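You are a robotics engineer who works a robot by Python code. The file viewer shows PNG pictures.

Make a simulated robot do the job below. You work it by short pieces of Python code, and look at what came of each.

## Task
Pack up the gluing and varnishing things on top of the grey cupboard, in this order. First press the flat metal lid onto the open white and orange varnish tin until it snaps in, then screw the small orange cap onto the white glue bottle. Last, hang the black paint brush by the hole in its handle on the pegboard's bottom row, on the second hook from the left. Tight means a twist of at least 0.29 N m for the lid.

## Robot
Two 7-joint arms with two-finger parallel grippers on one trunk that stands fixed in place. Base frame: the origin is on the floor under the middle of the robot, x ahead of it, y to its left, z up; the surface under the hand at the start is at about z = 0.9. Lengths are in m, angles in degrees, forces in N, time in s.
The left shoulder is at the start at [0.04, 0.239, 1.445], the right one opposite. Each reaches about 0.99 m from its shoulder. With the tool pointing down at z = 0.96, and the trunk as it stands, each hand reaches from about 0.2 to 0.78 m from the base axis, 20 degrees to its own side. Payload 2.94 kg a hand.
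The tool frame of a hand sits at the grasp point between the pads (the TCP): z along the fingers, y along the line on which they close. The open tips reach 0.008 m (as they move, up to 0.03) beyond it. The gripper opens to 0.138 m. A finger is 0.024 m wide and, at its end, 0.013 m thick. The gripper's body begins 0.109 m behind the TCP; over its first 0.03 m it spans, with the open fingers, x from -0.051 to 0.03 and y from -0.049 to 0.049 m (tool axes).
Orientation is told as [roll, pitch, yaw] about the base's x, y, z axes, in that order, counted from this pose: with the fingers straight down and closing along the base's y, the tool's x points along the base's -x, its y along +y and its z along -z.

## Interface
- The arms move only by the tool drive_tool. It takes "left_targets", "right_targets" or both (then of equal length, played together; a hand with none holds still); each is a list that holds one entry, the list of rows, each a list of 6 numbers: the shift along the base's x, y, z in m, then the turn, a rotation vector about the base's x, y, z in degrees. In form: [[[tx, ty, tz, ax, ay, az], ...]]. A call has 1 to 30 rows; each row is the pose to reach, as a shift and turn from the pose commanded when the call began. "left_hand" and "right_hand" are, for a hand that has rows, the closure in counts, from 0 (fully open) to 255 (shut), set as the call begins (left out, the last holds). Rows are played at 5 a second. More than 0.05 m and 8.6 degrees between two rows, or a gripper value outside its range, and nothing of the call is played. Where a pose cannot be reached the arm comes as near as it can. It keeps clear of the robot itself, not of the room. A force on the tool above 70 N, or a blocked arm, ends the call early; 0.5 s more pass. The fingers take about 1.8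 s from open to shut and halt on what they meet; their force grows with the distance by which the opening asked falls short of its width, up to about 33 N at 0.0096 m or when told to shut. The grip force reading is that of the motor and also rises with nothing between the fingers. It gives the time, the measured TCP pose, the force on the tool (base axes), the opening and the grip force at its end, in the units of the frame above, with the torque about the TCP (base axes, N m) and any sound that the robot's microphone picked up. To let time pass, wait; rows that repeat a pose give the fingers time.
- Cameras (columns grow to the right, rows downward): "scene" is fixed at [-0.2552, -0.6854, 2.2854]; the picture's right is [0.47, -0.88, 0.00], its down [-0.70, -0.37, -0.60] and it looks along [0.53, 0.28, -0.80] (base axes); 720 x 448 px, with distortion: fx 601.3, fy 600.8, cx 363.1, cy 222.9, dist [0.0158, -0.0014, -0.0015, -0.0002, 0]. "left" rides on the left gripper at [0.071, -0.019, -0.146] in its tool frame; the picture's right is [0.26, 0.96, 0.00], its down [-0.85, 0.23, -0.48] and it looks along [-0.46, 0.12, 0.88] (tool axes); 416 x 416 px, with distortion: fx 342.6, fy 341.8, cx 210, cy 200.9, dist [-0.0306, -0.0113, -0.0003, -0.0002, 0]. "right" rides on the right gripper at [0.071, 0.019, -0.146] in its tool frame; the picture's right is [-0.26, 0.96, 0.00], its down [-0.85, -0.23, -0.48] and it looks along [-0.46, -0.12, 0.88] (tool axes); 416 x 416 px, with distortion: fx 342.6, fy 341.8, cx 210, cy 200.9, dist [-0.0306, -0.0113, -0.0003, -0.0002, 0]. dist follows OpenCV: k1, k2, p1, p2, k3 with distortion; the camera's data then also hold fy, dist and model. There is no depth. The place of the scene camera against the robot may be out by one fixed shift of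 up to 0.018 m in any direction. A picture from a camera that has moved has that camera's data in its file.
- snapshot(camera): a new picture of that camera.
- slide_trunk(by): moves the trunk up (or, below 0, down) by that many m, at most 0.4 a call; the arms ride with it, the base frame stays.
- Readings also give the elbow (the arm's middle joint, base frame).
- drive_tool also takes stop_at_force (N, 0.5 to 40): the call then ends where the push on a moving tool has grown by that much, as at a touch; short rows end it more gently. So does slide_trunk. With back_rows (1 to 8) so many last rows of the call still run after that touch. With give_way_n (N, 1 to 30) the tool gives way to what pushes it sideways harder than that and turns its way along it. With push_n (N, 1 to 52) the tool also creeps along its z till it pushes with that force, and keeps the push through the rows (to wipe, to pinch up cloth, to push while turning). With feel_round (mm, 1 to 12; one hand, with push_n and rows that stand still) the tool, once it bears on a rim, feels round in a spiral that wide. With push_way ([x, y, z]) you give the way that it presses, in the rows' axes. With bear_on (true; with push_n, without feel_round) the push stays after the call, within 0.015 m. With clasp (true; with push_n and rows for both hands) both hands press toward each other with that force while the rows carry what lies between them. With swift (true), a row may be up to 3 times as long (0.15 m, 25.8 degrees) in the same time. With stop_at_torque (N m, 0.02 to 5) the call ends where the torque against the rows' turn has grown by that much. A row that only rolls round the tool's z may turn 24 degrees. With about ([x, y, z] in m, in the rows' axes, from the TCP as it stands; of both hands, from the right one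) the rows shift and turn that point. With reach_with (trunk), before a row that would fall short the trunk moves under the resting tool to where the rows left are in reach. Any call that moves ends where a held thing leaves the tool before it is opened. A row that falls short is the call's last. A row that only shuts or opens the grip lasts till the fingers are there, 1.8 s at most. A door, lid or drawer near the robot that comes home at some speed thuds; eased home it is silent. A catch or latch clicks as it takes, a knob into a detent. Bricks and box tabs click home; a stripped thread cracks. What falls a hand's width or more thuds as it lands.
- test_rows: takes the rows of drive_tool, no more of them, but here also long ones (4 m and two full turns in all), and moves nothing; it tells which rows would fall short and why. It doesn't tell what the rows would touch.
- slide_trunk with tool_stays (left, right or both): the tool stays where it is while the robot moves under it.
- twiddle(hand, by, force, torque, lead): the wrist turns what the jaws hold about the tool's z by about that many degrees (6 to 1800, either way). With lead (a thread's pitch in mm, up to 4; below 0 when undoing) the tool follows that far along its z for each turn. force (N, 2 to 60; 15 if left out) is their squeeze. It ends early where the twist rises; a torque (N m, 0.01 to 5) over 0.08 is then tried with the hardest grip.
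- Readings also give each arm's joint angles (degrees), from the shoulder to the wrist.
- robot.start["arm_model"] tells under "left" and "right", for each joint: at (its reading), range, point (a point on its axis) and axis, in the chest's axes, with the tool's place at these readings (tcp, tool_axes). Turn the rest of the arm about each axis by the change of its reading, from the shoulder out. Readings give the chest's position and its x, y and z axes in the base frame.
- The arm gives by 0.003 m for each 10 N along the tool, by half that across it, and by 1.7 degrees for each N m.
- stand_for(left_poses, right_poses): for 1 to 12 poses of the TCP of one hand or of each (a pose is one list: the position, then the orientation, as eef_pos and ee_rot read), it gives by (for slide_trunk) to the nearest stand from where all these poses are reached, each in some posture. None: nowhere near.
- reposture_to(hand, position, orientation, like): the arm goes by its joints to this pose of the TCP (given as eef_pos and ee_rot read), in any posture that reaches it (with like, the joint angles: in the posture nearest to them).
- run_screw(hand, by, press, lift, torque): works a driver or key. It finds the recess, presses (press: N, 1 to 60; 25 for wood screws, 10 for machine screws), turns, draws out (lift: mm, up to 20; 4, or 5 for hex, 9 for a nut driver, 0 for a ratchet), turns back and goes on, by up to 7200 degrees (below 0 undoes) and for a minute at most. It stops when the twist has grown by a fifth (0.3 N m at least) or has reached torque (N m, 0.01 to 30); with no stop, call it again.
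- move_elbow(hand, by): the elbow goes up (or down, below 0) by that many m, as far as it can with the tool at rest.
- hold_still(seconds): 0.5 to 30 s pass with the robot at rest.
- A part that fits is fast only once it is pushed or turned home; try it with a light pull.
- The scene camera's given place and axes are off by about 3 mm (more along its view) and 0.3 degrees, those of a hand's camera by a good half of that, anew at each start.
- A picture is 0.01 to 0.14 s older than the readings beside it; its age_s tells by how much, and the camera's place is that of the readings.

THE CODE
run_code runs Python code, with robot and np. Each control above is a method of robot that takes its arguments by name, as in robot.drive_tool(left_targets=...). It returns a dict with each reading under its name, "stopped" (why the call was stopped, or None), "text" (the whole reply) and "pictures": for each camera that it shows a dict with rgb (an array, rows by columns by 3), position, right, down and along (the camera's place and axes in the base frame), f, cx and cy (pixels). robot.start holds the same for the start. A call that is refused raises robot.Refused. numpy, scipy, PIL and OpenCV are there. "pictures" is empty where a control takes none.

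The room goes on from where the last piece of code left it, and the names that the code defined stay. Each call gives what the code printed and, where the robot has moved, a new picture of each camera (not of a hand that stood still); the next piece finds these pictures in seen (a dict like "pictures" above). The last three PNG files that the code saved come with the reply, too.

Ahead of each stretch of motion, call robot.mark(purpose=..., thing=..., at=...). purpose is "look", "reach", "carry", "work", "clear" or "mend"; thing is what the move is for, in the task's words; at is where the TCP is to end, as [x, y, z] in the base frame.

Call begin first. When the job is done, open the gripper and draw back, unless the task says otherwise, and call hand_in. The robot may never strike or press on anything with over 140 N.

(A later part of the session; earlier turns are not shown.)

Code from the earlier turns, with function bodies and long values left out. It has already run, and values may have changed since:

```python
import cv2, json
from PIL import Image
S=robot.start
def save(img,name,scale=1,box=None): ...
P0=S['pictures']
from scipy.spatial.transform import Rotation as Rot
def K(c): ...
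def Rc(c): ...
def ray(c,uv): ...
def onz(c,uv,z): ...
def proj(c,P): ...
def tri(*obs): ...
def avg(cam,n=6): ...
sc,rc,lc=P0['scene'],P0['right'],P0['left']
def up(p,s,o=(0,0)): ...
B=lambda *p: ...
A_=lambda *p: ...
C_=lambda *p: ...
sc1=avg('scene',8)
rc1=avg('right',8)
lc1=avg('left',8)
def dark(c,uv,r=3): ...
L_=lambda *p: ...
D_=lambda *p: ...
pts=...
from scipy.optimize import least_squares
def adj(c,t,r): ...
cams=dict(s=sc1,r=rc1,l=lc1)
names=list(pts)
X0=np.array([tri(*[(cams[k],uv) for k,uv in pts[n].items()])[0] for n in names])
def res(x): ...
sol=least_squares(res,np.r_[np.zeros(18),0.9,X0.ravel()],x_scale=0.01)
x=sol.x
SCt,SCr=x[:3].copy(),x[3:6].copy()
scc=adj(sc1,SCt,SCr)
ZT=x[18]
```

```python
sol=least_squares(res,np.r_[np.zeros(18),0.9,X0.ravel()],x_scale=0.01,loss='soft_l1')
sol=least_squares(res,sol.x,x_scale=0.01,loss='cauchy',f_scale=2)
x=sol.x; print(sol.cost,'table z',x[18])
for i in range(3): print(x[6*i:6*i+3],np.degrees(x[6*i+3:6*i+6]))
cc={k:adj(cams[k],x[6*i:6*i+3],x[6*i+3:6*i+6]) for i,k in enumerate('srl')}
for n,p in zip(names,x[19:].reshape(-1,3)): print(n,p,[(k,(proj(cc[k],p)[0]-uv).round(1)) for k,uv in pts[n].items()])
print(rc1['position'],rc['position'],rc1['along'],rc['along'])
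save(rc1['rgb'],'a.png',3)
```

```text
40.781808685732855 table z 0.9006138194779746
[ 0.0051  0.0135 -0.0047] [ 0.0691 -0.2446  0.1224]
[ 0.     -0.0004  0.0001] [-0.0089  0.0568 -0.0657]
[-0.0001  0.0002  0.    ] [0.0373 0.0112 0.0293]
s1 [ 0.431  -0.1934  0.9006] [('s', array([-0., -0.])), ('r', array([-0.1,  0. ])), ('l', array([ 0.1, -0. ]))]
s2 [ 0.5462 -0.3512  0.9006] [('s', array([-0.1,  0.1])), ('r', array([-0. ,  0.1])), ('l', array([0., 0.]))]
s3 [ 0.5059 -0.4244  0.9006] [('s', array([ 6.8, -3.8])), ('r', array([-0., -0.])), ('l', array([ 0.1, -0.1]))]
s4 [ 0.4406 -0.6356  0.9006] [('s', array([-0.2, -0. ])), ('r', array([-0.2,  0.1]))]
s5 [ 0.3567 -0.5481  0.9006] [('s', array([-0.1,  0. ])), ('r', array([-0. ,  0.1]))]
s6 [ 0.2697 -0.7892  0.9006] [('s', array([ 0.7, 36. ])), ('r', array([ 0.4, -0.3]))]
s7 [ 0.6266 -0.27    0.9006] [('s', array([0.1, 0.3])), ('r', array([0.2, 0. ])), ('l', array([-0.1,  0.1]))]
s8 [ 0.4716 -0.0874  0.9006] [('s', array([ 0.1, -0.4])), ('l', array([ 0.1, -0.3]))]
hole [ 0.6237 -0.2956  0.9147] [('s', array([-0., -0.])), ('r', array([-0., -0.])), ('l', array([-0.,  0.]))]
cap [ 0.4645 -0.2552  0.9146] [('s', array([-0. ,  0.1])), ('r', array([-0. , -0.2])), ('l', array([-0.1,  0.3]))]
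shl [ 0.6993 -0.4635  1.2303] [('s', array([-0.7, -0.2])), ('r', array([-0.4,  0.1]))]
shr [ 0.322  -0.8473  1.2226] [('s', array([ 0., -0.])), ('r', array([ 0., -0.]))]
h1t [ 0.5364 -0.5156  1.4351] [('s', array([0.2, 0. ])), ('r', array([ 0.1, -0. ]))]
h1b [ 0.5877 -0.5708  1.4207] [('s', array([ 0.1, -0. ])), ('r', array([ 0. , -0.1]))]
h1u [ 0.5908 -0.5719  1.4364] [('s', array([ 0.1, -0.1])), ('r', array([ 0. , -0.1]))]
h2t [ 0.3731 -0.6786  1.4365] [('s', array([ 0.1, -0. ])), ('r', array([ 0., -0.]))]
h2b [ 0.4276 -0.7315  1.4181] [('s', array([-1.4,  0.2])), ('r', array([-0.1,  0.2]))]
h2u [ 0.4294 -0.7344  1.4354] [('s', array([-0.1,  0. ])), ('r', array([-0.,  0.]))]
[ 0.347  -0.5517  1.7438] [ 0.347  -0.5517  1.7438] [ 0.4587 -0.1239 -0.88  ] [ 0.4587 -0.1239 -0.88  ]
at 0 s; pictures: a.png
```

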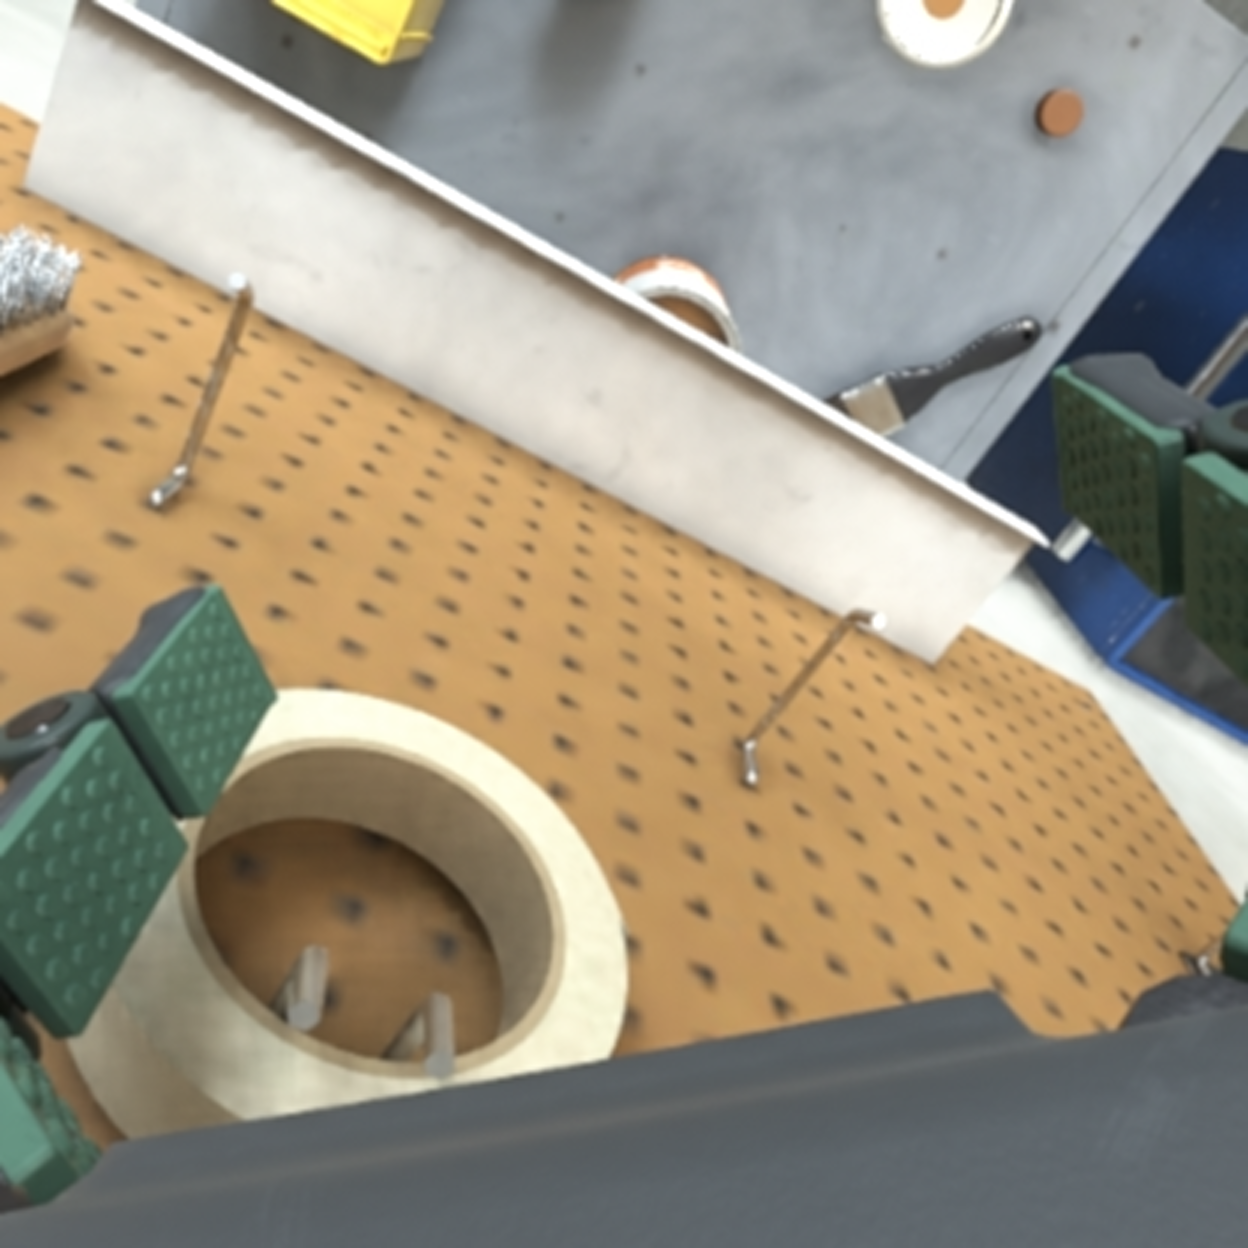

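```python
del pts['s3']['s']; pts['s6']['s']=dark(sc1,B(912,876)); del pts['s6']; names=list(pts)
X0=np.array([tri(*[(cams[k],uv) for k,uv in pts[n].items()])[0] for n in names])
sol=least_squares(res,np.r_[np.zeros(18),0.9,X0.ravel()],x_scale=0.01,loss='soft_l1'); x=sol.x
print(sol.cost,x[:19]); SCt,SCr=x[:3].copy(),x[3:6].copy(); scc=adj(sc1,SCt,SCr); ZT=x[18]
PT=dict(zip(names,x[19:].reshape(-1,3)))
a=np.radians(45.3); U=np.array([np.cos(a),np.sin(a),0]); N=np.array([np.sin(a),-np.cos(a),0]); Z=np.array([0,0,1.])
def W(p): return np.array([p@N,p@U,p[2]])
def Wi(n,u,z): return n*N+u*U+z*Z
for n in names: print(n,PT[n],W(PT[n]))
for n,p in dict(back_left=B(645,105),front=B(245,990),back_r=B(1085,990)).items(): print(n,W(onz(scc,p,ZT)))
def onn(c,uv,n):
    o,d=ray(c,uv); return o+d*(n-o@N)/(d@N)
for z in (1.225,1.24,1.25):
  print('shelf lip',z,W(onz(scc,D_(40,420),z)),W(onz(scc,D_(582,1535),z)),W(onz(rc1,C_(1050,543),z)),W(onz(rc1,C_(108,0),z)))
E_=lambda *p: up(p,8,(400,0))
for n,p in dict(hook0b=E_(575,735),hook0u=E_(580,690),hookup=E_(545,45),dbl=D_(1165,1487),dblu=D_(1200,1448),wire=D_(1137,595),corner=D_(66,285),tape=D_(800,140),top=D_(1200,190)).items(): print(n,W(onn(scc,p,0.822)))
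def circ(c,uvs,z):
    P=np.array([onz(c,uv,z)[:2] for uv in uvs]); A=np.c_[2*P,np.ones(len(P))]; s=np.linalg.lstsq(A,(P**2).sum(1),rcond=None)[0]
    r=np.sqrt(s[2]+s[0]**2+s[1]**2); return np.array([s[0],s[1],z]),round(r,4),round(np.std(np.linalg.norm(P-s[:2],axis=1)),4)
f=lambda l,s,o:[up(p,s,o) for p in l]
print('lid',circ(scc,f([(138,690),(175,815),(260,885),(360,910),(500,872),(595,775),(612,680),(570,560),(480,495),(380,482),(250,525),(170,600)],12,(325,275)),0.908))
print('lid dot',onz(scc,up((378,686),12,(325,275)),0.904))
print('cap',circ(scc,f([(236,165),(310,95),(385,165),(310,232)],12,(325,275)),0.915))
print('tin bottom',circ(scc,f([(180,610),(200,700),(270,800),(350,855),(460,875),(560,855),(640,810),(690,740)],12,(440,265)),0.902))
for z in(0.98,0.99,1.0,1.01): print('tin top',circ(scc,f([(480,152),(380,175),(290,250),(250,360),(265,460),(330,550),(430,608),(540,622),(640,605),(700,578)],12,(440,265)),z))
print('bottle bottom',circ(scc,f([(238,580),(255,660),(320,730),(410,760),(500,740),(565,680),(592,600)],14,(390,360)),0.903))
for z in(1.02,1.03,1.04,1.05): print('bottle top',circ(scc,f([(398,240),(480,160),(562,235),(480,318)],14,(390,360)),z))
```

```text
7.789922411198381 [ 0.0076  0.0138 -0.0045  0.0015 -0.0025  0.0013 -0.0001 -0.0004  0.0001 -0.0005  0.0006 -0.0009 -0.      0.0003 -0.      0.0007  0.0001  0.0006
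  0.9001]
s1 [ 0.4313 -0.1934  0.9001] [0.4426 0.1659 0.9001]
s2 [ 0.5464 -0.3513  0.9001] [0.6355 0.1346 0.9001]
s3 [ 0.5064 -0.4245  0.9001] [0.6585 0.0544 0.9001]
s4 [ 0.4408 -0.6357  0.9001] [ 0.7604 -0.1418  0.9001]
s5 [ 0.3569 -0.5482  0.9001] [ 0.6393 -0.1386  0.9001]
s7 [ 0.6268 -0.27    0.9001] [0.6355 0.249  0.9001]
s8 [ 0.4719 -0.0873  0.9   ] [0.3969 0.2699 0.9   ]
hole [ 0.6241 -0.2957  0.9139] [0.6516 0.2288 0.9139]
cap [ 0.4648 -0.2552  0.914 ] [0.5099 0.1455 0.914 ]
shl [ 0.7016 -0.4631  1.2272] [0.8244 0.1644 1.2272]
shr [ 0.3221 -0.8471  1.223 ] [ 0.8248 -0.3756  1.223 ]
h1t [ 0.5364 -0.5157  1.4352] [0.7441 0.0107 1.4352]
h1b [ 0.5885 -0.5709  1.4198] [0.8199 0.0082 1.4198]
h1u [ 0.5917 -0.572   1.4354] [0.8229 0.0096 1.4354]
h2t [ 0.3731 -0.6785  1.4371] [ 0.7424 -0.2198  1.4371]
h2b [ 0.4277 -0.7317  1.4183] [ 0.8187 -0.2192  1.4183]
h2u [ 0.4294 -0.7343  1.4358] [ 0.8217 -0.2199  1.4358]
back_left [0.8475 0.2672 0.9001]
front [ 0.3947 -0.2442  0.9001]
back_r [ 0.8445 -0.3841  0.9001]
shelf lip 1.225 [0.7354 0.1744 1.225 ] [ 0.7249 -0.3758  1.225 ] [0.7293 0.1751 1.225 ] [ 0.7273 -0.3614  1.225 ]
shelf lip 1.24 [0.7292 0.1627 1.24  ] [ 0.7188 -0.3797  1.24  ] [0.7266 0.1658 1.24  ] [ 0.7246 -0.3553  1.24  ]
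shelf lip 1.25 [0.725  0.1548 1.25  ] [ 0.7148 -0.3823  1.25  ] [0.7248 0.1596 1.25  ] [ 0.7228 -0.3512  1.25  ]
hook0b [0.822  0.247  1.4181]
hook0u [0.822  0.2487 1.4322]
hookup [0.822  0.3237 1.5785]
dbl [ 0.822  -0.462   1.4096]
dblu [ 0.822  -0.4609  1.437 ]
wire [ 0.822  -0.2954  1.6381]
corner [0.822  0.331  1.1312]
tape [ 0.822  -0.1169  1.643 ]
top [ 0.822  -0.2495  1.7465]
lid (array([ 0.3618, -0.3278,  0.908 ]), np.float64(0.0498), np.float64(0.0009))
lid dot [ 0.3646 -0.3263  0.904 ]
cap (array([ 0.4646, -0.2555,  0.915 ]), np.float64(0.017), np.float64(0.0006))
tin bottom (array([ 0.5448, -0.58  ,  0.902 ]), np.float64(0.0552), np.float64(0.0006))
tin top (array([ 0.5627, -0.5769,  0.98  ]), np.float64(0.0557), np.float64(0.001))
tin top (array([ 0.5565, -0.5777,  0.99  ]), np.float64(0.0552), np.float64(0.001))
tin top (array([ 0.5503, -0.5784,  1.    ]), np.float64(0.0548), np.float64(0.001))
tin top (array([ 0.5441, -0.5791,  1.01  ]), np.float64(0.0544), np.float64(0.001))
bottle bottom (array([ 0.2753, -0.5425,  0.903 ]), np.float64(0.0296), np.float64(0.0003))
bottle top (array([ 0.2868, -0.5394,  1.02  ]), np.float64(0.013), np.float64(0.0001))
bottle top (array([ 0.2826, -0.5404,  1.03  ]), np.float64(0.0129), np.float64(0.0001))
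bottle top (array([ 0.2784, -0.5415,  1.04  ]), np.float64(0.0128), np.float64(0.0001))
bottle top (array([ 0.2741, -0.5425,  1.05  ]), np.float64(0.0127), np.float64(0.0001))
at 0 s; pictures: none, as the robot has not moved
```

```python
from scipy.spatial.transform import Slerp
R0=np.diag([-1.,1,-1])
def Rm(rpy): return Rot.from_euler('xyz',rpy,degrees=True).as_matrix()@R0
def rpy(R): return Rot.from_matrix(R@R0.T).as_euler('xyz',degrees=True)
def ori(yaw,tilt,roll=0): # z points toward heading yaw, tilt from straight down; roll about tool z
    return Rot.from_euler('z',yaw,degrees=True).as_matrix()@Rot.from_euler('y',-tilt,degrees=True).as_matrix()@R0@Rot.from_euler('z',roll,degrees=True).as_matrix()
last=dict(S)
def upd(r):
    last.update({k:v for k,v in r.items() if k!='pictures'}); return r
def pose(h): return np.array(last[h+'_eef_pos'],float),Rm(last[h+'_ee_rot'])
def P6(p,R): return [float(v) for v in list(p)+list(rpy(R))]
def path(h,wps,v=0.04,w=7.0,n=None,start=None,smooth=0.18):
    p0,Ra=start or pose(h); ps=[p0]+[np.array(a[0],float) for a in wps]; Rs=[Ra]
    for a in wps: Rs.append(Rs[-1] if a[1] is None else a[1])
    d=[max(np.linalg.norm(ps[i+1]-ps[i])/v,np.degrees(Rot.from_matrix(Rs[i+1]@Rs[i].T).magnitude())/w,1e-3) for i in range(len(wps))]
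    T=np.r_[0,np.cumsum(d)]; t=np.linspace(0,T[-1],601)
    P=np.array([np.interp(t,T,[p[k] for p in ps]) for k in range(3)]).T
    if len(wps)>1 and smooth:
        from scipy.ndimage import uniform_filter1d
        m=int(min(smooth*600,600*min(d)/T[-1]*0.8))//2*2+1
        Pe=np.r_[2*P[0]-P[m:0:-1],P,2*P[-1]-P[-2:-m-2:-1]]; P=uniform_filter1d(Pe,m,axis=0)[m:-m]
    sl=Slerp(T,Rot.from_matrix(np.array(Rs)))
    n=n or int(np.ceil(T[-1]))+2
    sp=np.minimum(1,np.minimum(np.arange(n)+1,n-np.arange(n))/3.); s=np.clip(np.cumsum(sp)/sp.sum()*T[-1],0,T[-1])
    rows=[]
    for si in s:
        p=np.array([np.interp(si,t,P[:,k]) for k in range(3)]); R=sl(si).as_matrix()
        rows.append([float(a) for a in np.r_[p-p0,Rot.from_matrix(R@Ra.T).as_rotvec(degrees=True)]])
    return rows
def show(r,hs=('right',)):
    print('t',r.get('time'),'stopped',r['stopped'])
    for h in hs: print(h,last[h+'_eef_pos'],'W',W(np.array(last[h+'_eef_pos'])),last[h+'_ee_rot'],'F',last[h+'_wrist_force'],'M',last[h+'_moment'],'w',last[h+'_grip_width'],last[h+'_finger_force'],'q',last[h+'_joint angles'],'elbowW',W(np.array(last[h+'_elbow'])))
    for l in r['text'].split('\n'):
        if not l.startswith(('left_','right_','time','chest','trunk travel')): print('  >',l)
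AM=S['arm_model']
def fk(h,q,chest=None):
    m=AM[h]; Rr=np.eye(3); tt=np.zeros(3); J=[];Ax=[]
    for i in range(7):
        p=np.array(m['point'][i]); a=np.array(m['axis'][i]); a=a/np.linalg.norm(a); J.append(Rr@p+tt);Ax.append(Rr@a)
        Ri=Rot.from_rotvec(a*np.radians(q[i]-m['at'][i])).as_matrix(); tt=tt+Rr@(p-Ri@p); Rr=Rr@Ri
    C=np.array(last['chest axes']).T; c=np.array(last['chest position'] if chest is None else chest)
    return C@(Rr@np.array(m['tcp'])+tt)+c, C@Rr@np.array(m['tool_axes']).T, np.array(J)@C.T+c, np.array(Ax)@C.T
print(fk('right',S['right_joint angles']))
YN=-44.7
LID=np.array([0.363,-0.327,0.906]); TIN=np.array([0.5445,-0.5795,1.01]); BOT=np.array([0.275,-0.5425,1.048]); CAP=np.array([0.4647,-0.2553,0.914])
print(W(LID),W(TIN),W(BOT),W(CAP))
for nm,p in dict(br1=B(712,235),br2=B(703,300),fer1=B(577,212),fer2=B(632,222),fer3=B(622,272),fer4=B(567,262),end=B(387,205)).items(): print(nm,onz(scc,p,0.912),W(onz(scc,p,0.912)))
print('bin',W(tri((scc,B(835,808)),(rc1,C_(385,63)))[0]),W(onz(scc,B(422,933),1.02)))
RL=ori(YN,40)
pre=LID+Wi(-0.045,0,0.075)
rows=path('right',[(Wi(0.56,-0.08,1.48),ori(-15,8)),(pre,RL)])
print(len(rows)); print(robot.test_rows(right_targets=[rows])['text'])
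print(robot.stand_for(right_poses=[P6(LID,RL),P6(TIN,RL),P6(CAP,ori(0,0)),P6(BOT,ori(0,0))])['text'])
for yaw,tilt in((-90,70),(-90,90),(-110,70),(-110,60),(-120,75)):
    print(yaw,tilt,robot.stand_for(left_poses=[P6([0.275,-0.5425,0.96],ori(yaw,tilt))],right_poses=[P6(BOT+[0,0,0.02],ori(0,0))])['text'])
```

```text
(array([ 0.4183, -0.5686,  1.5977]), array([[-1.    , -0.0004, -0.0001],
       [-0.0005,  1.    ,  0.0006],
       [ 0.0001,  0.0006, -1.    ]]), array([[ 0.0224, -0.1742,  1.4117],
       [ 0.0397, -0.2377,  1.4455],
       [ 0.1266, -0.237 ,  1.5166],
       [ 0.323 , -0.2653,  1.6908],
       [ 0.3498, -0.357 ,  1.7548],
       [ 0.4184, -0.5687,  1.8547],
       [ 0.4183, -0.5687,  1.7997]]), array([[ 0.0015, -0.9553,  0.2956],
       [ 0.6168, -0.2318, -0.7523],
       [ 0.7742,  0.006 ,  0.6329],
       [ 0.5982, -0.3338, -0.7285],
       [ 0.0131, -0.9049,  0.4254],
       [ 0.9999,  0.0144, -0.0001],
       [-0.0001,  0.0006, -1.    ]]))
[0.488  0.0229 0.906 ] [ 0.7946 -0.0289  1.01  ] [ 0.5771 -0.1922  1.048 ] [0.5099 0.1454 0.914 ]
br1 [ 0.6997 -0.4926  0.912 ] [0.8438 0.142  0.912 ]
br2 [ 0.6478 -0.507   0.912 ] [0.8171 0.0953 0.912 ]
fer1 [ 0.6739 -0.4033  0.912 ] [0.7627 0.1874 0.912 ]
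fer2 [ 0.684 -0.44   0.912] [0.7957 0.1683 0.912 ]
fer3 [ 0.643  -0.4502  0.912 ] [0.7737 0.1323 0.912 ]
fer4 [ 0.633 -0.414  0.912] [0.7411 0.151  0.912 ]
end [ 0.6178 -0.2849  0.912 ] [0.6395 0.232  0.912 ]
bin [ 0.7152 -0.2812  1.0182] [ 0.4823 -0.2792  1.02  ]
20
right hand would fall short: row 9, 10, 11, 12, 13, 14, 15, 16, 17, 18, 19, 20 (row 9: joint 1, 4 at its end (1 is at the shoulder); short by 0.009 m and 1.0 degrees; another posture of the arm reaches the last pose; with reach_with the robot looks for a place from which the rows are in reach)
by: 0.0
-90 70 by: -0.3
code6:55: UserWarning: Gimbal lock detected. Setting third angle to zero since it is not possible to uniquely determine all angles.
  print(yaw,tilt,robot.stand_for(left_poses=[P6([0.275,-0.5425,0.96],ori(yaw,tilt))],right_poses=[P6(BOT+[0,0,0.02],ori(0,0))])['text'])
-90 90 by: -0.3
-110 70 by: -0.4
-110 60 by: -0.4
-120 75 by: -0.4
at 0 s; pictures: scene
```

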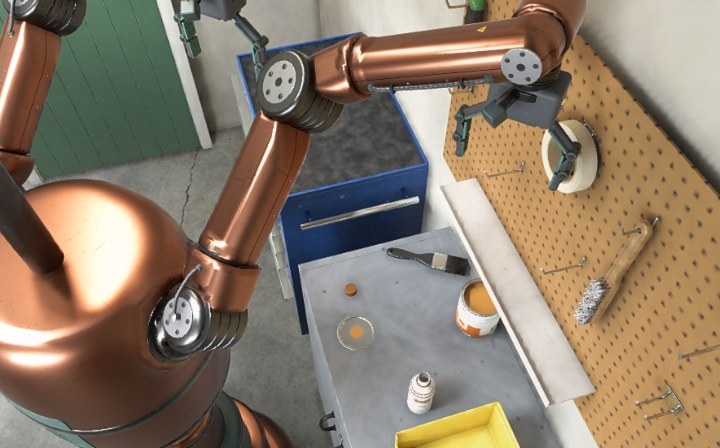

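```python
import warnings; warnings.filterwarnings('ignore')
def ik(h,p,R,q0,chest=None,it=60):
    q=np.array(q0,float); lim=np.array(AM[h]['range'])
    for k in range(it):
        pp,RR,J,Ax=fk(h,q,chest); e=np.r_[p-pp,0.3*Rot.from_matrix(R@RR.T).as_rotvec()]
        if np.linalg.norm(e)<3e-4: break
        Jm=np.r_[np.cross(Ax,pp-J).T,0.3*Ax.T]
        dq=Jm.T@np.linalg.solve(Jm@Jm.T+1e-4*np.eye(6),e)
        blk=((q<=lim[:,0])&(dq<0))|((q>=lim[:,1])&(dq>0))
        if blk.any(): Jm[:,blk]=0; dq=Jm.T@np.linalg.solve(Jm@Jm.T+1e-4*np.eye(6),e)
        dq=np.degrees(dq); dq*=min(1,25/np.abs(dq).max()); q=np.clip(q+dq,lim[:,0],lim[:,1])
    return q,np.linalg.norm(e)
def postures(h,p,R,chest=None,n=25,k=6):
    lim=np.array(AM[h]['range']); rg=np.random.default_rng(0); out=[]
    for i in range(n):
        q,e=ik(h,p,R,lim[:,0]+(0.1+.8*rg.random(7))*(lim[:,1]-lim[:,0]),chest,40)
        if e<1e-3: out.append((np.min(np.minimum(q-lim[:,0],lim[:,1]-q)),q))
    out.sort(key=lambda a:-a[0])
    for m,q in out[:k]:
        J=fk(h,q,chest)[2]; print('  margin %.0f'%m,q.round(0),'elbowW',W(J[3]).round(2),'wristW',W(J[5]).round(2))
    return [q for m,q in out]
print('lid');_=postures('right',LID,RL,k=10)
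print('pre');_=postures('right',pre,RL,k=10)
print('tin');_=postures('right',TIN,RL,k=10)
for wps in ([(Wi(0.60,-0.09,1.50),ori(-8,0)),(Wi(0.53,-0.03,1.15),ori(-30,15)),(pre,RL)],[(Wi(0.60,-0.09,1.50),ori(-8,0)),(Wi(0.52,-0.05,1.15),ori(-30,10)),(LID+Wi(-0.02,0,0.07),RL)]):
    rows=path('right',wps); print(len(rows),robot.test_rows(right_targets=[rows])['text'])
```

```text
lid
  margin 25 [-22.   4. -23. 119. -39. -78.  63.] elbowW [ 0.11 -0.25  1.05] wristW [0.32 0.02 1.1 ]
  margin 25 [-21.   8. -26. 119. -37. -80.  67.] elbowW [ 0.13 -0.27  1.05] wristW [0.32 0.02 1.1 ]
  margin 22 [-11.  32. -44. 122. -25. -92.  91.] elbowW [ 0.28 -0.32  1.09] wristW [0.32 0.02 1.1 ]
  margin 16 [-24.  -7. -17. 118. -43. -71.  52.] elbowW [ 0.06 -0.2   1.06] wristW [0.32 0.02 1.1 ]
  margin 12 [  69.   48. -118.  122. -152.   89.  -23.] elbowW [ 0.56 -0.07  1.34] wristW [0.32 0.02 1.1 ]
  margin 2 [ -16.   24.  -16.  130.  162.   89. -117.] elbowW [ 0.23 -0.32  1.07] wristW [0.32 0.02 1.1 ]
  margin 0 [-25. -23.  -7. 118. -46. -61.  39.] elbowW [ 0.01 -0.13  1.08] wristW [0.32 0.02 1.1 ]
  margin 0 [-25. -23.  -7. 118. -46. -61.  39.] elbowW [ 0.01 -0.13  1.08] wristW [0.32 0.02 1.1 ]
  margin 0 [  43.   58.  -86.  125. -164.   97.  -48.] elbowW [ 0.54 -0.2   1.27] wristW [0.32 0.02 1.1 ]
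  margin 0 [  42.   58.  -86.  125. -164.   97.  -49.] elbowW [ 0.54 -0.2   1.27] wristW [0.32 0.02 1.1 ]
pre
  margin 13 [-26.  -3. -28. 131. -46. -85.  53.] elbowW [ 0.06 -0.23  1.06] wristW [0.28 0.02 1.18]
  margin 13 [-24.   3. -31. 131. -44. -90.  59.] elbowW [ 0.1  -0.25  1.06] wristW [0.28 0.02 1.18]
  margin 11 [  80.   42. -121.  133. -141.   96.  -13.] elbowW [ 0.55 -0.01  1.39] wristW [0.28 0.02 1.18]
  margin 10 [  79.   43. -120.  134. -142.   96.  -13.] elbowW [ 0.55 -0.01  1.39] wristW [0.28 0.02 1.18]
  margin 10 [ -12.   26.  -45.  134.  -32. -105.   83.] elbowW [ 0.25 -0.31  1.07] wristW [0.28 0.02 1.18]
  margin 9 [-29. -14. -23. 130. -49. -77.  44.] elbowW [ 0.01 -0.18  1.08] wristW [0.28 0.02 1.18]
  margin 5 [  49.   56.  -86.  137. -156.  110.  -43.] elbowW [ 0.55 -0.17  1.29] wristW [0.28 0.02 1.18]
  margin 0 [-32. -23. -20. 130. -51. -71.  37.] elbowW [-0.02 -0.14  1.1 ] wristW [0.28 0.02 1.18]
  margin 0 [  34.   56.  -70.  138. -164.  114.  -57.] elbowW [ 0.52 -0.22  1.24] wristW [0.28 0.02 1.18]
  margin 0 [ -10.   31.  -24.  143.  164.  108. -111.] elbowW [ 0.29 -0.32  1.09] wristW [0.28 0.02 1.18]
tin
  margin 34 [ 13.  11.  19. 101. -12. -81.  28.] elbowW [ 0.33 -0.13  1.06] wristW [ 0.63 -0.03  1.21]
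  margin 33 [ 11.  14.  16. 102. -10. -82.  31.] elbowW [ 0.33 -0.15  1.06] wristW [ 0.63 -0.03  1.21]
  margin 33 [  6.  32.   0. 104.   2. -82.  51.] elbowW [ 0.38 -0.25  1.1 ] wristW [ 0.63 -0.03  1.21]
  margin 27 [  82.   80. -118.   97. -137.   47.  -69.] elbowW [ 0.56 -0.23  1.48] wristW [ 0.63 -0.03  1.21]
  margin 24 [ 20.   1.  31. 100. -20. -78.  15.] elbowW [ 0.31 -0.06  1.07] wristW [ 0.63 -0.03  1.21]
  margin 23 [ 20.   0.  32. 100. -20. -78.  14.] elbowW [ 0.31 -0.06  1.07] wristW [ 0.63 -0.03  1.21]
  margin 17 [  15.   71.  -23.   98. -147.   69. -107.] elbowW [ 0.5  -0.34  1.29] wristW [ 0.63 -0.03  1.21]
  margin 11 [  93.   74. -136.   96. -137.   41.  -59.] elbowW [ 0.57 -0.19  1.51] wristW [ 0.63 -0.03  1.21]
  margin 8 [ 58. -15.  86.  98. -38. -60. -25.] elbowW [0.32 0.14 1.2 ] wristW [ 0.63 -0.03  1.21]
  margin 5 [ 97.   9. 142.  96. -41. -34. -78.] elbowW [0.44 0.15 1.44] wristW [ 0.63 -0.03  1.21]
20 right hand would fall short: row 12, 13, 14, 15, 16, 17, 18, 19, 20 (row 12: joint 3 at its end (1 is at the shoulder); short by 0.009 m and 1.0 degrees; another posture of the arm reaches the last pose; with reach_with the robot looks for a place from which the rows are in reach)
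20 right hand would fall short: row 13, 14, 15, 16, 17, 18, 19, 20 (row 13: joint 3, 4 at its end (1 is at the shoulder); short by 0.023 m and 2.0 degrees; another posture of the arm reaches the last pose; with reach_with the robot looks for a place from which the rows are in reach)
at 0 s; pictures: scene
```

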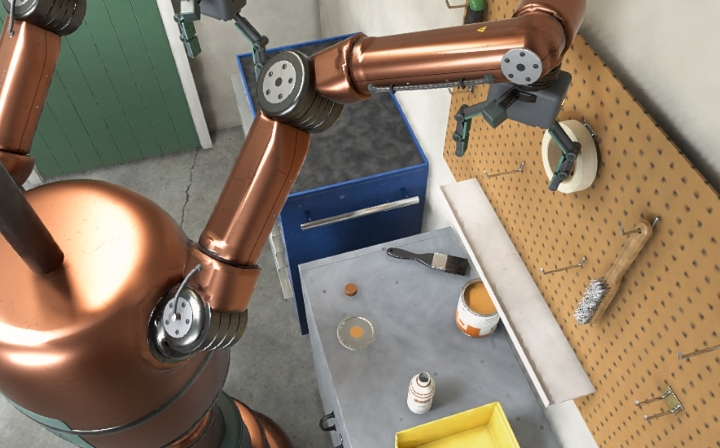

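```python
def lrows(h,wps):
    p0,Ra=pose(h); return [[float(a) for a in np.r_[np.array(p)-p0,Rot.from_matrix(R@Ra.T).as_rotvec(degrees=True)]] for p,R in wps]
for yaw in(-20,-10,0,10,20,30):
    Rg=ori(yaw,38)
    wps=[(Wi(0.60,-0.09,1.50),ori(0,0)),(Wi(0.55,-0.05,1.15),ori(yaw/2,15)),(LID+[0,0,0.06],Rg),(LID,Rg),(LID+[0,0,0.05],Rg),(Wi(0.62,-0.02,1.035),ori((yaw+YN)/2,38)),(Wi(0.70,-0.029,1.035),ori(YN,38)),(TIN+[0,0,0.02],ori(YN,38))]
    print(yaw,robot.test_rows(right_targets=[lrows('right',wps)])['text'])
    q=S['right_joint angles']
    for p,R in wps:
        q,e=ik('right',p,R,q); print('   ',q.round(0),round(e,3),W(fk('right',q)[2][3]).round(2))
for yaw,tilt in((-73,60),(-73,70),(-80,65),(-90,60),(-100,70)):
    print(yaw,tilt,robot.stand_for(left_poses=[P6([0.275,-0.5425,0.98],ori(yaw,tilt))])['text'])
```

```text
-20 right hand would fall short: row 2, 3, 4, 5, 6, 7, 8 (row 2: joint 3 at its end (1 is at the shoulder); short by 0.032 m and 2.0 degrees; another posture of the arm reaches the last pose; with reach_with the robot looks for a place from which the rows are in reach)
    [127.   8.  85. 109.  49. 104.  79.] 0.0 [0.34 0.14 1.65]
    [127.  12. 147. 144. 108.  51.  62.] 0.03 [0.37 0.13 1.63]
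    [ 83. -23. 147. 139. 164.  87.  78.] 0.099 [0.27 0.2  1.3 ]
    [ 78. -23. 147. 129. 164.  80.  80.] 0.109 [0.27 0.2  1.28]
    [ 82. -23. 147. 137. 164.  86.  78.] 0.101 [0.27 0.2  1.3 ]
    [ 94. -23. 147. 137. 164.  64.  91.] 0.028 [0.26 0.22 1.36]
    [ 90. -17. 142. 126. 164.  53. 100.] 0.0 [0.31 0.21 1.35]
    [ 88.  -5. 138. 111. 154.  47. 102.] 0.0 [0.38 0.18 1.36]
-10 right hand would fall short: row 2, 3, 4, 5, 6, 7, 8 (row 2: joint 3 at its end (1 is at the shoulder); short by 0.026 m and 1.0 degrees; another posture of the arm reaches the last pose; with reach_with the robot looks for a place from which the rows are in reach)
    [127.   8.  85. 109.  49. 104.  79.] 0.0 [0.34 0.14 1.65]
    [127.  14. 147. 144. 108.  51.  56.] 0.027 [0.38 0.13 1.64]
    [ 81. -23. 147. 139. 164.  92.  69.] 0.083 [0.27 0.2  1.29]
    [ 77. -23. 147. 130. 164.  85.  70.] 0.096 [0.27 0.19 1.27]
    [ 81. -23. 147. 137. 164.  91.  69.] 0.086 [0.27 0.2  1.29]
    [ 92. -17. 147. 137. 164.  72.  82.] 0.024 [0.3  0.21 1.36]
    [ 91. -16. 143. 126. 164.  52.  99.] 0.0 [0.31 0.21 1.36]
    [ 89.  -4. 139. 110. 154.  46. 101.] 0.0 [0.38 0.18 1.36]
0 right hand would fall short: row 2, 3, 4, 5, 6, 7, 8 (row 2: joint 3 at its end (1 is at the shoulder); short by 0.018 m and 1.0 degrees; another posture of the arm reaches the last pose; with reach_with the robot looks for a place from which the rows are in reach)
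    [127.   8.  85. 109.  49. 104.  79.] 0.0 [0.34 0.14 1.65]
    [128.  16. 147. 144. 107.  51.  51.] 0.025 [0.38 0.12 1.65]
    [ 80. -23. 147. 139. 164.  96.  60.] 0.067 [0.27 0.2  1.29]
    [ 76. -23. 147. 130. 164.  89.  61.] 0.08 [0.27 0.19 1.27]
    [ 79. -23. 147. 137. 164.  95.  60.] 0.069 [0.27 0.2  1.28]
    [ 91. -15. 147. 137. 164.  77.  75.] 0.021 [0.32 0.21 1.36]
    [ 91. -16. 143. 126. 164.  52.  99.] 0.0 [0.31 0.21 1.36]
    [ 89.  -4. 139. 110. 154.  46. 101.] 0.0 [0.38 0.18 1.36]
10 right hand would fall short: row 2, 3, 4, 5, 6, 7, 8 (row 2: joint 3 at its end (1 is at the shoulder); short by 0.015 m and 1.0 degrees; another posture of the arm reaches the last pose; with reach_with the robot looks for a place from which the rows are in reach)
    [127.   8.  85. 109.  49. 104.  79.] 0.0 [0.34 0.14 1.65]
    [128.  18. 147. 144. 106.  51.  45.] 0.022 [0.39 0.11 1.65]
    [ 79. -23. 147. 138. 164. 100.  51.] 0.048 [0.27 0.2  1.28]
    [ 75. -23. 147. 130. 164.  94.  51.] 0.064 [0.27 0.19 1.26]
    [ 78. -23. 147. 137. 164.  99.  51.] 0.051 [0.27 0.19 1.27]
    [ 89. -13. 147. 137. 164.  81.  69.] 0.016 [0.33 0.2  1.35]
    [ 91. -16. 143. 126. 164.  52.  99.] 0.0 [0.31 0.21 1.36]
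    [ 89.  -4. 139. 110. 154.  46. 101.] 0.0 [0.38 0.18 1.36]
20 right hand would fall short: row 2, 3, 7, 8 (row 2: joint 3 at its end (1 is at the shoulder); short by 0.007 m and 0.0 degrees; another posture of the arm reaches the last pose; with reach_with the robot looks for a place from which the rows are in reach)
    [127.   8.  85. 109.  49. 104.  79.] 0.0 [0.34 0.14 1.65]
    [129.  19. 147. 144. 104.  50.  40.] 0.019 [0.39 0.1  1.66]
    [ 75. -20. 147. 136. 164. 107.  39.] 0.025 [0.29 0.18 1.26]
    [ 70. -18. 147. 127. 164. 102.  38.] 0.038 [0.3  0.17 1.24]
    [ 74. -19. 147. 135. 164. 106.  39.] 0.028 [0.29 0.18 1.26]
    [ 88. -11. 147. 136. 164.  86.  64.] 0.01 [0.34 0.2  1.35]
    [ 91. -16. 143. 126. 164.  52.  99.] 0.0 [0.31 0.21 1.36]
    [ 89.  -4. 139. 110. 154.  46. 101.] 0.0 [0.38 0.18 1.36]
30 right hand would fall short: row 2, 3, 7, 8 (row 2: joint 3 at its end (1 is at the shoulder); short by 0.004 m and 0.0 degrees; another posture of the arm reaches the last pose; with reach_with the robot looks for a place from which the rows are in reach)
    [127.   8.  85. 109.  49. 104.  79.] 0.0 [0.34 0.14 1.65]
    [129.  21. 147. 144. 103.  50.  35.] 0.016 [0.4  0.09 1.66]
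    [ 73. -19. 147. 135. 164. 111.  30.] 0.001 [0.29 0.18 1.25]
    [ 68. -18. 147. 126. 164. 105.  29.] 0.013 [0.3  0.16 1.23]
    [ 72. -19. 147. 134. 164. 110.  30.] 0.003 [0.29 0.18 1.25]
    [ 86.  -9. 147. 136. 164.  89.  59.] 0.002 [0.35 0.19 1.34]
    [ 91. -16. 143. 126. 164.  52.  99.] 0.0 [0.31 0.21 1.36]
    [ 89.  -4. 139. 110. 154.  46. 101.] 0.0 [0.38 0.18 1.36]
-73 60 by: -0.3
-73 70 by: -0.3
-80 65 by: -0.3
-90 60 by: -0.3
-100 70 by: -0.3
at 0 s; pictures: scene
```

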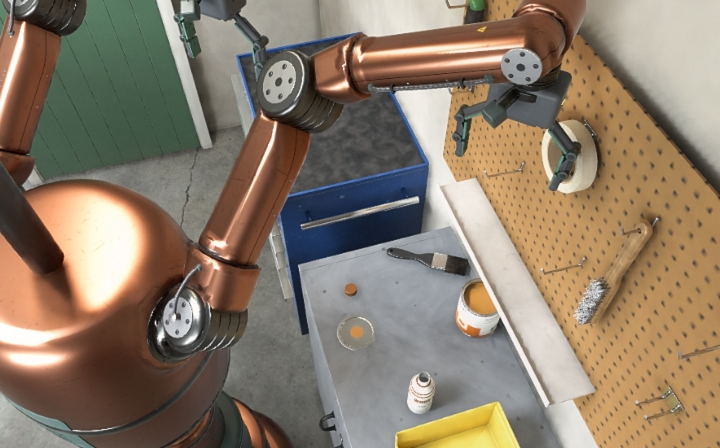

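```python
def jpath(h,qa,qb,n=11):
    qa=np.array(qa,float);qb=np.array(qb,float); pa=fk(h,qa)[0];pb=fk(h,qb)[0]; d=(pb-pa)/np.linalg.norm(pb-pa)
    for s in np.linspace(0,1,n):
        p,R,J,Ax=fk(h,qa+s*(qb-qa)); e=p-pa; print('  %.1f'%s,'tcpW',W(p).round(2),'base',p.round(2),'off %.2f'%np.linalg.norm(e-d*(e@d)),'wrist',W(J[5]).round(2),'elbow',W(J[3]).round(2))
pre=LID+Wi(-0.02,0,0.075)
for q in([-20,10,-35,131,-40,-95,65],[70,48,-112,133,-145,100,-20]):
    qb,e=ik('right',pre,RL,q); print(qb.round(0),e); jpath('right',S['right_joint angles'],qb)
ch=np.array(S['chest position'])+[0,0,-0.3]
print('cap screw low trunk');_=postures('right',BOT+[0,0,0.02],ori(-45,0),chest=ch,k=10)
print('left hold');_=postures('left',np.array([0.275,-0.5425,0.97]),ori(-90,70),chest=ch,k=10)
```

```text
[-18.  11. -31. 131. -37. -94.  64.] 2.27103528086754e-06
  0.0 tcpW [ 0.7  -0.11  1.6 ] base [ 0.42 -0.57  1.6 ] off 0.00 wrist [ 0.7  -0.11  1.85] elbow [0.42 0.04 1.69]
  0.1 tcpW [ 0.71 -0.26  1.59] base [ 0.32 -0.68  1.59] off 0.15 wrist [ 0.71 -0.11  1.79] elbow [0.46 0.07 1.61]
  0.2 tcpW [ 0.68 -0.34  1.67] base [ 0.25 -0.72  1.67] off 0.22 wrist [ 0.72 -0.09  1.74] elbow [0.49 0.08 1.53]
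  0.3 tcpW [ 0.66 -0.3   1.79] base [ 0.26 -0.68  1.79] off 0.18 wrist [ 0.71 -0.06  1.69] elbow [0.51 0.08 1.43]
  0.4 tcpW [ 0.68 -0.16  1.85] base [ 0.37 -0.59  1.85] off 0.11 wrist [ 0.69 -0.02  1.63] elbow [0.51 0.06 1.34]
  0.5 tcpW [0.72 0.02 1.8 ] base [ 0.52 -0.49  1.8 ] off 0.18 wrist [0.67 0.02 1.55] elbow [0.49 0.02 1.24]
  0.6 tcpW [0.75 0.17 1.65] base [ 0.65 -0.41  1.65] off 0.29 wrist [0.63 0.06 1.46] elbow [ 0.45 -0.03  1.16]
  0.7 tcpW [0.75 0.24 1.45] base [ 0.7  -0.36  1.45] off 0.33 wrist [0.57 0.08 1.36] elbow [ 0.39 -0.09  1.1 ]
  0.8 tcpW [0.7  0.22 1.24] base [ 0.65 -0.33  1.24] off 0.29 wrist [0.49 0.07 1.27] elbow [ 0.32 -0.15  1.06]
  0.9 tcpW [0.6  0.14 1.07] base [ 0.53 -0.32  1.07] off 0.17 wrist [0.4  0.05 1.21] elbow [ 0.24 -0.21  1.04]
  1.0 tcpW [0.47 0.02 0.98] base [ 0.35 -0.31  0.98] off 0.00 wrist [0.3  0.02 1.18] elbow [ 0.16 -0.27  1.05]
[  74.   52. -113.  133. -146.   97.  -24.] 4.852610136886772e-06
  0.0 tcpW [ 0.7  -0.11  1.6 ] base [ 0.42 -0.57  1.6 ] off 0.00 wrist [ 0.7  -0.11  1.85] elbow [0.42 0.04 1.69]
  0.1 tcpW [ 0.59 -0.26  1.64] base [ 0.24 -0.6   1.64] off 0.19 wrist [ 0.64 -0.18  1.88] elbow [0.44 0.03 1.67]
  0.2 tcpW [ 0.43 -0.3   1.7 ] base [ 0.09 -0.51  1.7 ] off 0.34 wrist [ 0.55 -0.2   1.9 ] elbow [0.46 0.03 1.65]
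  0.3 tcpW [ 0.27 -0.22  1.75] base [ 0.04 -0.35  1.75] off 0.46 wrist [ 0.45 -0.16  1.92] elbow [0.48 0.03 1.63]
  0.4 tcpW [ 0.18 -0.06  1.72] base [ 0.09 -0.17  1.72] off 0.53 wrist [ 0.36 -0.07  1.91] elbow [0.49 0.03 1.6 ]
  0.5 tcpW [0.17 0.1  1.63] base [ 0.19 -0.04  1.63] off 0.54 wrist [0.3  0.05 1.84] elbow [0.51 0.03 1.57]
  0.6 tcpW [0.22 0.22 1.49] base [0.31 0.   1.49] off 0.49 wrist [0.27 0.15 1.73] elbow [0.53 0.02 1.53]
  0.7 tcpW [0.3  0.25 1.32] base [ 0.39 -0.03  1.32] off 0.39 wrist [0.27 0.21 1.58] elbow [0.54 0.   1.49]
  0.8 tcpW [0.39 0.22 1.18] base [ 0.43 -0.12  1.18] off 0.26 wrist [0.29 0.2  1.41] elbow [ 0.56 -0.02  1.45]
  0.9 tcpW [0.44 0.13 1.06] base [ 0.41 -0.22  1.06] off 0.13 wrist [0.3  0.13 1.27] elbow [ 0.56 -0.04  1.42]
  1.0 tcpW [0.47 0.02 0.98] base [ 0.35 -0.31  0.98] off 0.00 wrist [0.3  0.02 1.18] elbow [ 0.57 -0.08  1.38]
cap screw low trunk
  margin 16 [  83.  129.  -73.  108.  -67.   99. -135.] elbowW [ 0.36 -0.46  1.26] wristW [ 0.58 -0.19  1.33]
  margin 15 [112.  14.  85. 129.  60.  95. 101.] elbowW [0.42 0.13 1.28] wristW [ 0.58 -0.19  1.32]
  margin 14 [ 108.   16.   91.  108. -111. -101.  -61.] elbowW [0.45 0.12 1.25] wristW [ 0.58 -0.19  1.33]
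  margin 12 [  94.  128.  -81.  108.  -70.  103. -133.] elbowW [ 0.37 -0.46  1.24] wristW [ 0.58 -0.19  1.33]
  margin 6 [ 98.  15.  76. 129.  63. 109.  94.] elbowW [0.46 0.12 1.2 ] wristW [ 0.58 -0.19  1.33]
  margin 4 [ 41. 143. -38. 125. 134. -78.  52.] elbowW [ 0.3  -0.41  1.37] wristW [ 0.58 -0.19  1.33]
  margin 4 [ 40. 143. -38. 125. 134. -78.  52.] elbowW [ 0.29 -0.4   1.38] wristW [ 0.58 -0.19  1.33]
  margin 1 [ -47.   93.   71.  103.  -76.  114. -128.] elbowW [ 0.41 -0.46  1.18] wristW [ 0.58 -0.19  1.33]
  margin 1 [ 35. 146. -36. 125. 136. -75.  49.] elbowW [ 0.29 -0.39  1.39] wristW [ 0.58 -0.19  1.33]
  margin 1 [ -45.   93.   70.  103.  -76.  114. -128.] elbowW [ 0.41 -0.46  1.18] wristW [ 0.58 -0.19  1.33]
left hold
  margin 13 [101. -10. -94.  80.  -2. -17. 104.] elbowW [0.23 0.28 1.13] wristW [ 0.41 -0.02  1.06]
  margin 13 [ 112.  -10. -100.   74.  -33.  -12.  149.] elbowW [0.23 0.25 1.19] wristW [ 0.41 -0.02  1.06]
  margin 13 [ 98. -10. -92.  81.   4. -18.  95.] elbowW [0.23 0.28 1.12] wristW [ 0.41 -0.02  1.06]
  margin 13 [ 97. -10. -91.  82.   6. -19.  91.] elbowW [0.23 0.28 1.11] wristW [ 0.41 -0.02  1.06]
  margin 10 [  88.  -13.  -69.   70. -120.   24. -161.] elbowW [0.22 0.27 1.07] wristW [ 0.41 -0.02  1.06]
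  margin 8 [ 138.  -15. -116.   70.  -60.  -23. -151.] elbowW [0.2  0.15 1.29] wristW [ 0.41 -0.02  1.06]
  margin 6 [ 147.  -17. -106.   85.  155.   30.   -3.] elbowW [0.19 0.1  1.31] wristW [ 0.41 -0.02  1.06]
  margin 0 [ 60. -23. -66.  85.  29. -44.  21.] elbowW [0.18 0.22 0.93] wristW [ 0.41 -0.02  1.06]
  margin 0 [  78.  -16.  -62.   70. -123.   31. -172.] elbowW [0.21 0.26 1.01] wristW [ 0.41 -0.02  1.06]
  margin 0 [  78.  -16.  -62.   70. -123.   31. -172.] elbowW [0.21 0.26 1.01] wristW [ 0.41 -0.02  1.06]
at 0 s; pictures: none, as the robot has not moved
```

```python
import time
def rod(a,t):
    Kx=np.array([[0,-a[2],a[1]],[a[2],0,-a[0]],[-a[1],a[0],0]]); return np.eye(3)+np.sin(t)*Kx+(1-np.cos(t))*Kx@Kx
MM={h:(np.array(AM[h]['point']),np.array(AM[h]['axis'])/np.linalg.norm(AM[h]['axis'],axis=1)[:,None],np.array(AM[h]['at']),np.array(AM[h]['tcp']),Rot.from_matrix(np.array(AM[h]['tool_axes']).T).as_matrix()) for h in AM}
def fk(h,q,chest=None):
    P,A,at,tcp,TA=MM[h]; Rr=np.array(last['chest axes']).T; tt=np.array(last['chest position'] if chest is None else chest,float); J=np.empty((7,3));Ax=np.empty((7,3)); d=np.radians(np.array(q)-at)
    for i in range(7):
        J[i]=Rr@P[i]+tt; Ax[i]=Rr@A[i]; Rr=Rr@rod(A[i],d[i]); tt=J[i]-Rr@P[i]
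    return Rr@tcp+tt,Rr@TA,J,Ax
def selfm(h,p,R,q,chest=None,step=5,n=40):
    lim=np.array(AM[h]['range']); q,e=ik(h,p,R,q,chest)
    if e>1e-3: return []
    out=[q]
    for sg in(1,-1):
        qq=q.copy(); prev=None
        for k in range(n):
            pp,RR,J,Ax=fk(h,qq,chest); v=np.linalg.svd(np.r_[np.cross(Ax,pp-J).T,Ax.T])[2][-1]
            v=v*sg*np.sign(v[2]) if prev is None else v*np.sign(v@prev); prev=v
            qn=qq+step*v
            if (qn<lim[:,0]).any() or (qn>lim[:,1]).any(): break
            qq,e=ik(h,p,R,qn,chest,5); out=out+[qq] if sg>0 else [qq]+out
    return out
def marg(h,q): lim=np.array(AM[h]['range']); return np.min(np.minimum(q-lim[:,0],lim[:,1]-q))
t0=time.time()
for dz in(0.15,0,-0.15,-0.3):
    ch=np.array(S['chest position'])+[0,0,dz]
    for nm,p,yaws in(('lid',LID,(0,20,40,60,80)),('tin',TIN,(-45,-25))):
        for yaw in yaws:
            qs=selfm('right',p,ori(yaw,38),[80,-5,120,120,130,80,60],ch)
            if qs:
                q=max(qs,key=lambda q:marg('right',q)); print(dz,nm,yaw,'m %.0f'%marg('right',q),q.round(0),W(fk('right',q,ch)[2][3]).round(2))
print(time.time()-t0)
```

```text
0.15 lid 60 m 10 [ 51. -11. 136.  93. 154.  97.  12.] [0.32 0.09 1.3 ]
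0.15 lid 80 m 15 [ 51.  -8. 130.  88. 140.  98.   1.] [0.34 0.08 1.3 ]
0.15 tin -45 m 0 [ 41. -13.  95.  89. 164.  48. 141.] [0.3  0.06 1.27]
0 lid 40 m 3 [ 66. -17. 144. 125. 161. 108.  23.] [0.3  0.15 1.22]
0 lid 60 m 5 [ 70. -10. 142. 120. 139. 109.   2.] [0.35 0.15 1.24]
0 lid 80 m 8 [ 72.  -6. 138. 115. 123. 107. -11.] [0.37 0.15 1.26]
0 tin -45 m 10 [ 73. -13. 120. 109. 154.  55. 119.] [0.34 0.17 1.27]
0 tin -25 m 8 [ 84.   1. 139. 109. 156.  62.  80.] [0.42 0.16 1.35]
-0.15 lid 60 m 5 [ 92.  -0. 142. 139. 115. 109.  -8.] [0.4  0.18 1.24]
-0.15 lid 80 m 10 [ 93.   1. 137. 131. 100. 105. -19.] [0.41 0.17 1.25]
-0.15 tin -45 m 18 [ 99.  -5. 128. 121. 137.  54. 109.] [0.37 0.2  1.28]
-0.15 tin -25 m 23 [ 93.  -0. 124. 120. 140.  73.  90.] [0.4  0.18 1.26]
-0.3 lid 60 m 3 [167.  76. 143. 141.  40.  20.  29.] [ 0.42 -0.29  1.41]
-0.3 lid 80 m 7 [129.  24. 139. 137.  70.  79. -10.] [0.41 0.07 1.37]
-0.3 tin -45 m 21 [120.   2. 125. 123. 112.  50. 113.] [0.35 0.18 1.28]
-0.3 tin -25 m 22 [ 91.   1.  97. 122. 126.  93. 104.] [0.41 0.17 1.11]
0.5204789638519287
at 0 s; pictures: none, as the robot has not moved
```

```python
def dense(h,wps,n=30): return path(h,wps,n=n,smooth=0)
for yaw in(30,40,50):
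  for yt in(-45,-30):
    Rg=ori(yaw,40)
    wps=[(Wi(0.60,-0.13,1.50),ori(5,3)),(Wi(0.56,-0.10,1.30),ori(yaw/2,18)),(Wi(0.52,-0.05,1.12),ori(yaw*.8,32)),(LID+[0,0,0.06],Rg),(LID,Rg),(LID+[0,0,0.04],Rg),(Wi(0.56,-0.0,1.0),ori(yaw-8,40)),(Wi(0.64,-0.02,1.035),ori(yaw*.6+yt*.4,40)),(Wi(0.70,-0.029,1.035),ori(yaw*.3+yt*.7,40)),(Wi(0.75,-0.029,1.035),ori(yaw*.1+yt*.9,40)),(TIN+[0,0,0.02],ori(yt,40)),(TIN,ori(yt,40))]
    print(yaw,yt,robot.test_rows(right_targets=[lrows('right',wps)])['text'])
```

```text
30 -45 right hand would fall short: row 3, 4, 5, 6, 7, 8 (row 3: joint 1, 4 at its end (1 is at the shoulder); short by 0.168 m and 14.0 degrees; another posture of the arm reaches the last pose; with reach_with the robot looks for a place from which the rows are in reach)
30 -30 right hand would fall short: row 3, 4, 5, 6, 7, 8 (row 3: joint 1, 4 at its end (1 is at the shoulder); short by 0.168 m and 14.0 degrees; another posture of the arm reaches the last pose; with reach_with the robot looks for a place from which the rows are in reach)
40 -45 right hand would fall short: row 3, 4, 5, 6, 7, 8, 9, 10, 11, 12 (row 3: joint 1, 4 at its end (1 is at the shoulder); short by 0.151 m and 15.0 degrees; another posture of the arm reaches the last pose; with reach_with the robot looks for a place from which the rows are in reach)
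40 -30 right hand would fall short: row 3, 4, 5, 6, 7, 8, 9, 10, 11, 12 (row 3: joint 1, 4 at its end (1 is at the shoulder); short by 0.151 m and 15.0 degrees; another posture of the arm reaches the last pose; with reach_with the robot looks for a place from which the rows are in reach)
50 -45 right hand would fall short: row 3, 4, 5, 6, 7, 8, 9, 10, 11, 12 (row 3: joint 1, 4 at its end (1 is at the shoulder); short by 0.108 m and 11.0 degrees; another posture of the arm reaches the last pose; with reach_with the robot looks for a place from which the rows are in reach)
50 -30 right hand would fall short: row 3, 4, 5, 6, 7, 8, 9, 10, 11, 12 (row 3: joint 1, 4 at its end (1 is at the shoulder); short by 0.108 m and 11.0 degrees; another posture of the arm reaches the last pose; with reach_with the robot looks for a place from which the rows are in reach)
at 0 s; pictures: scene
```

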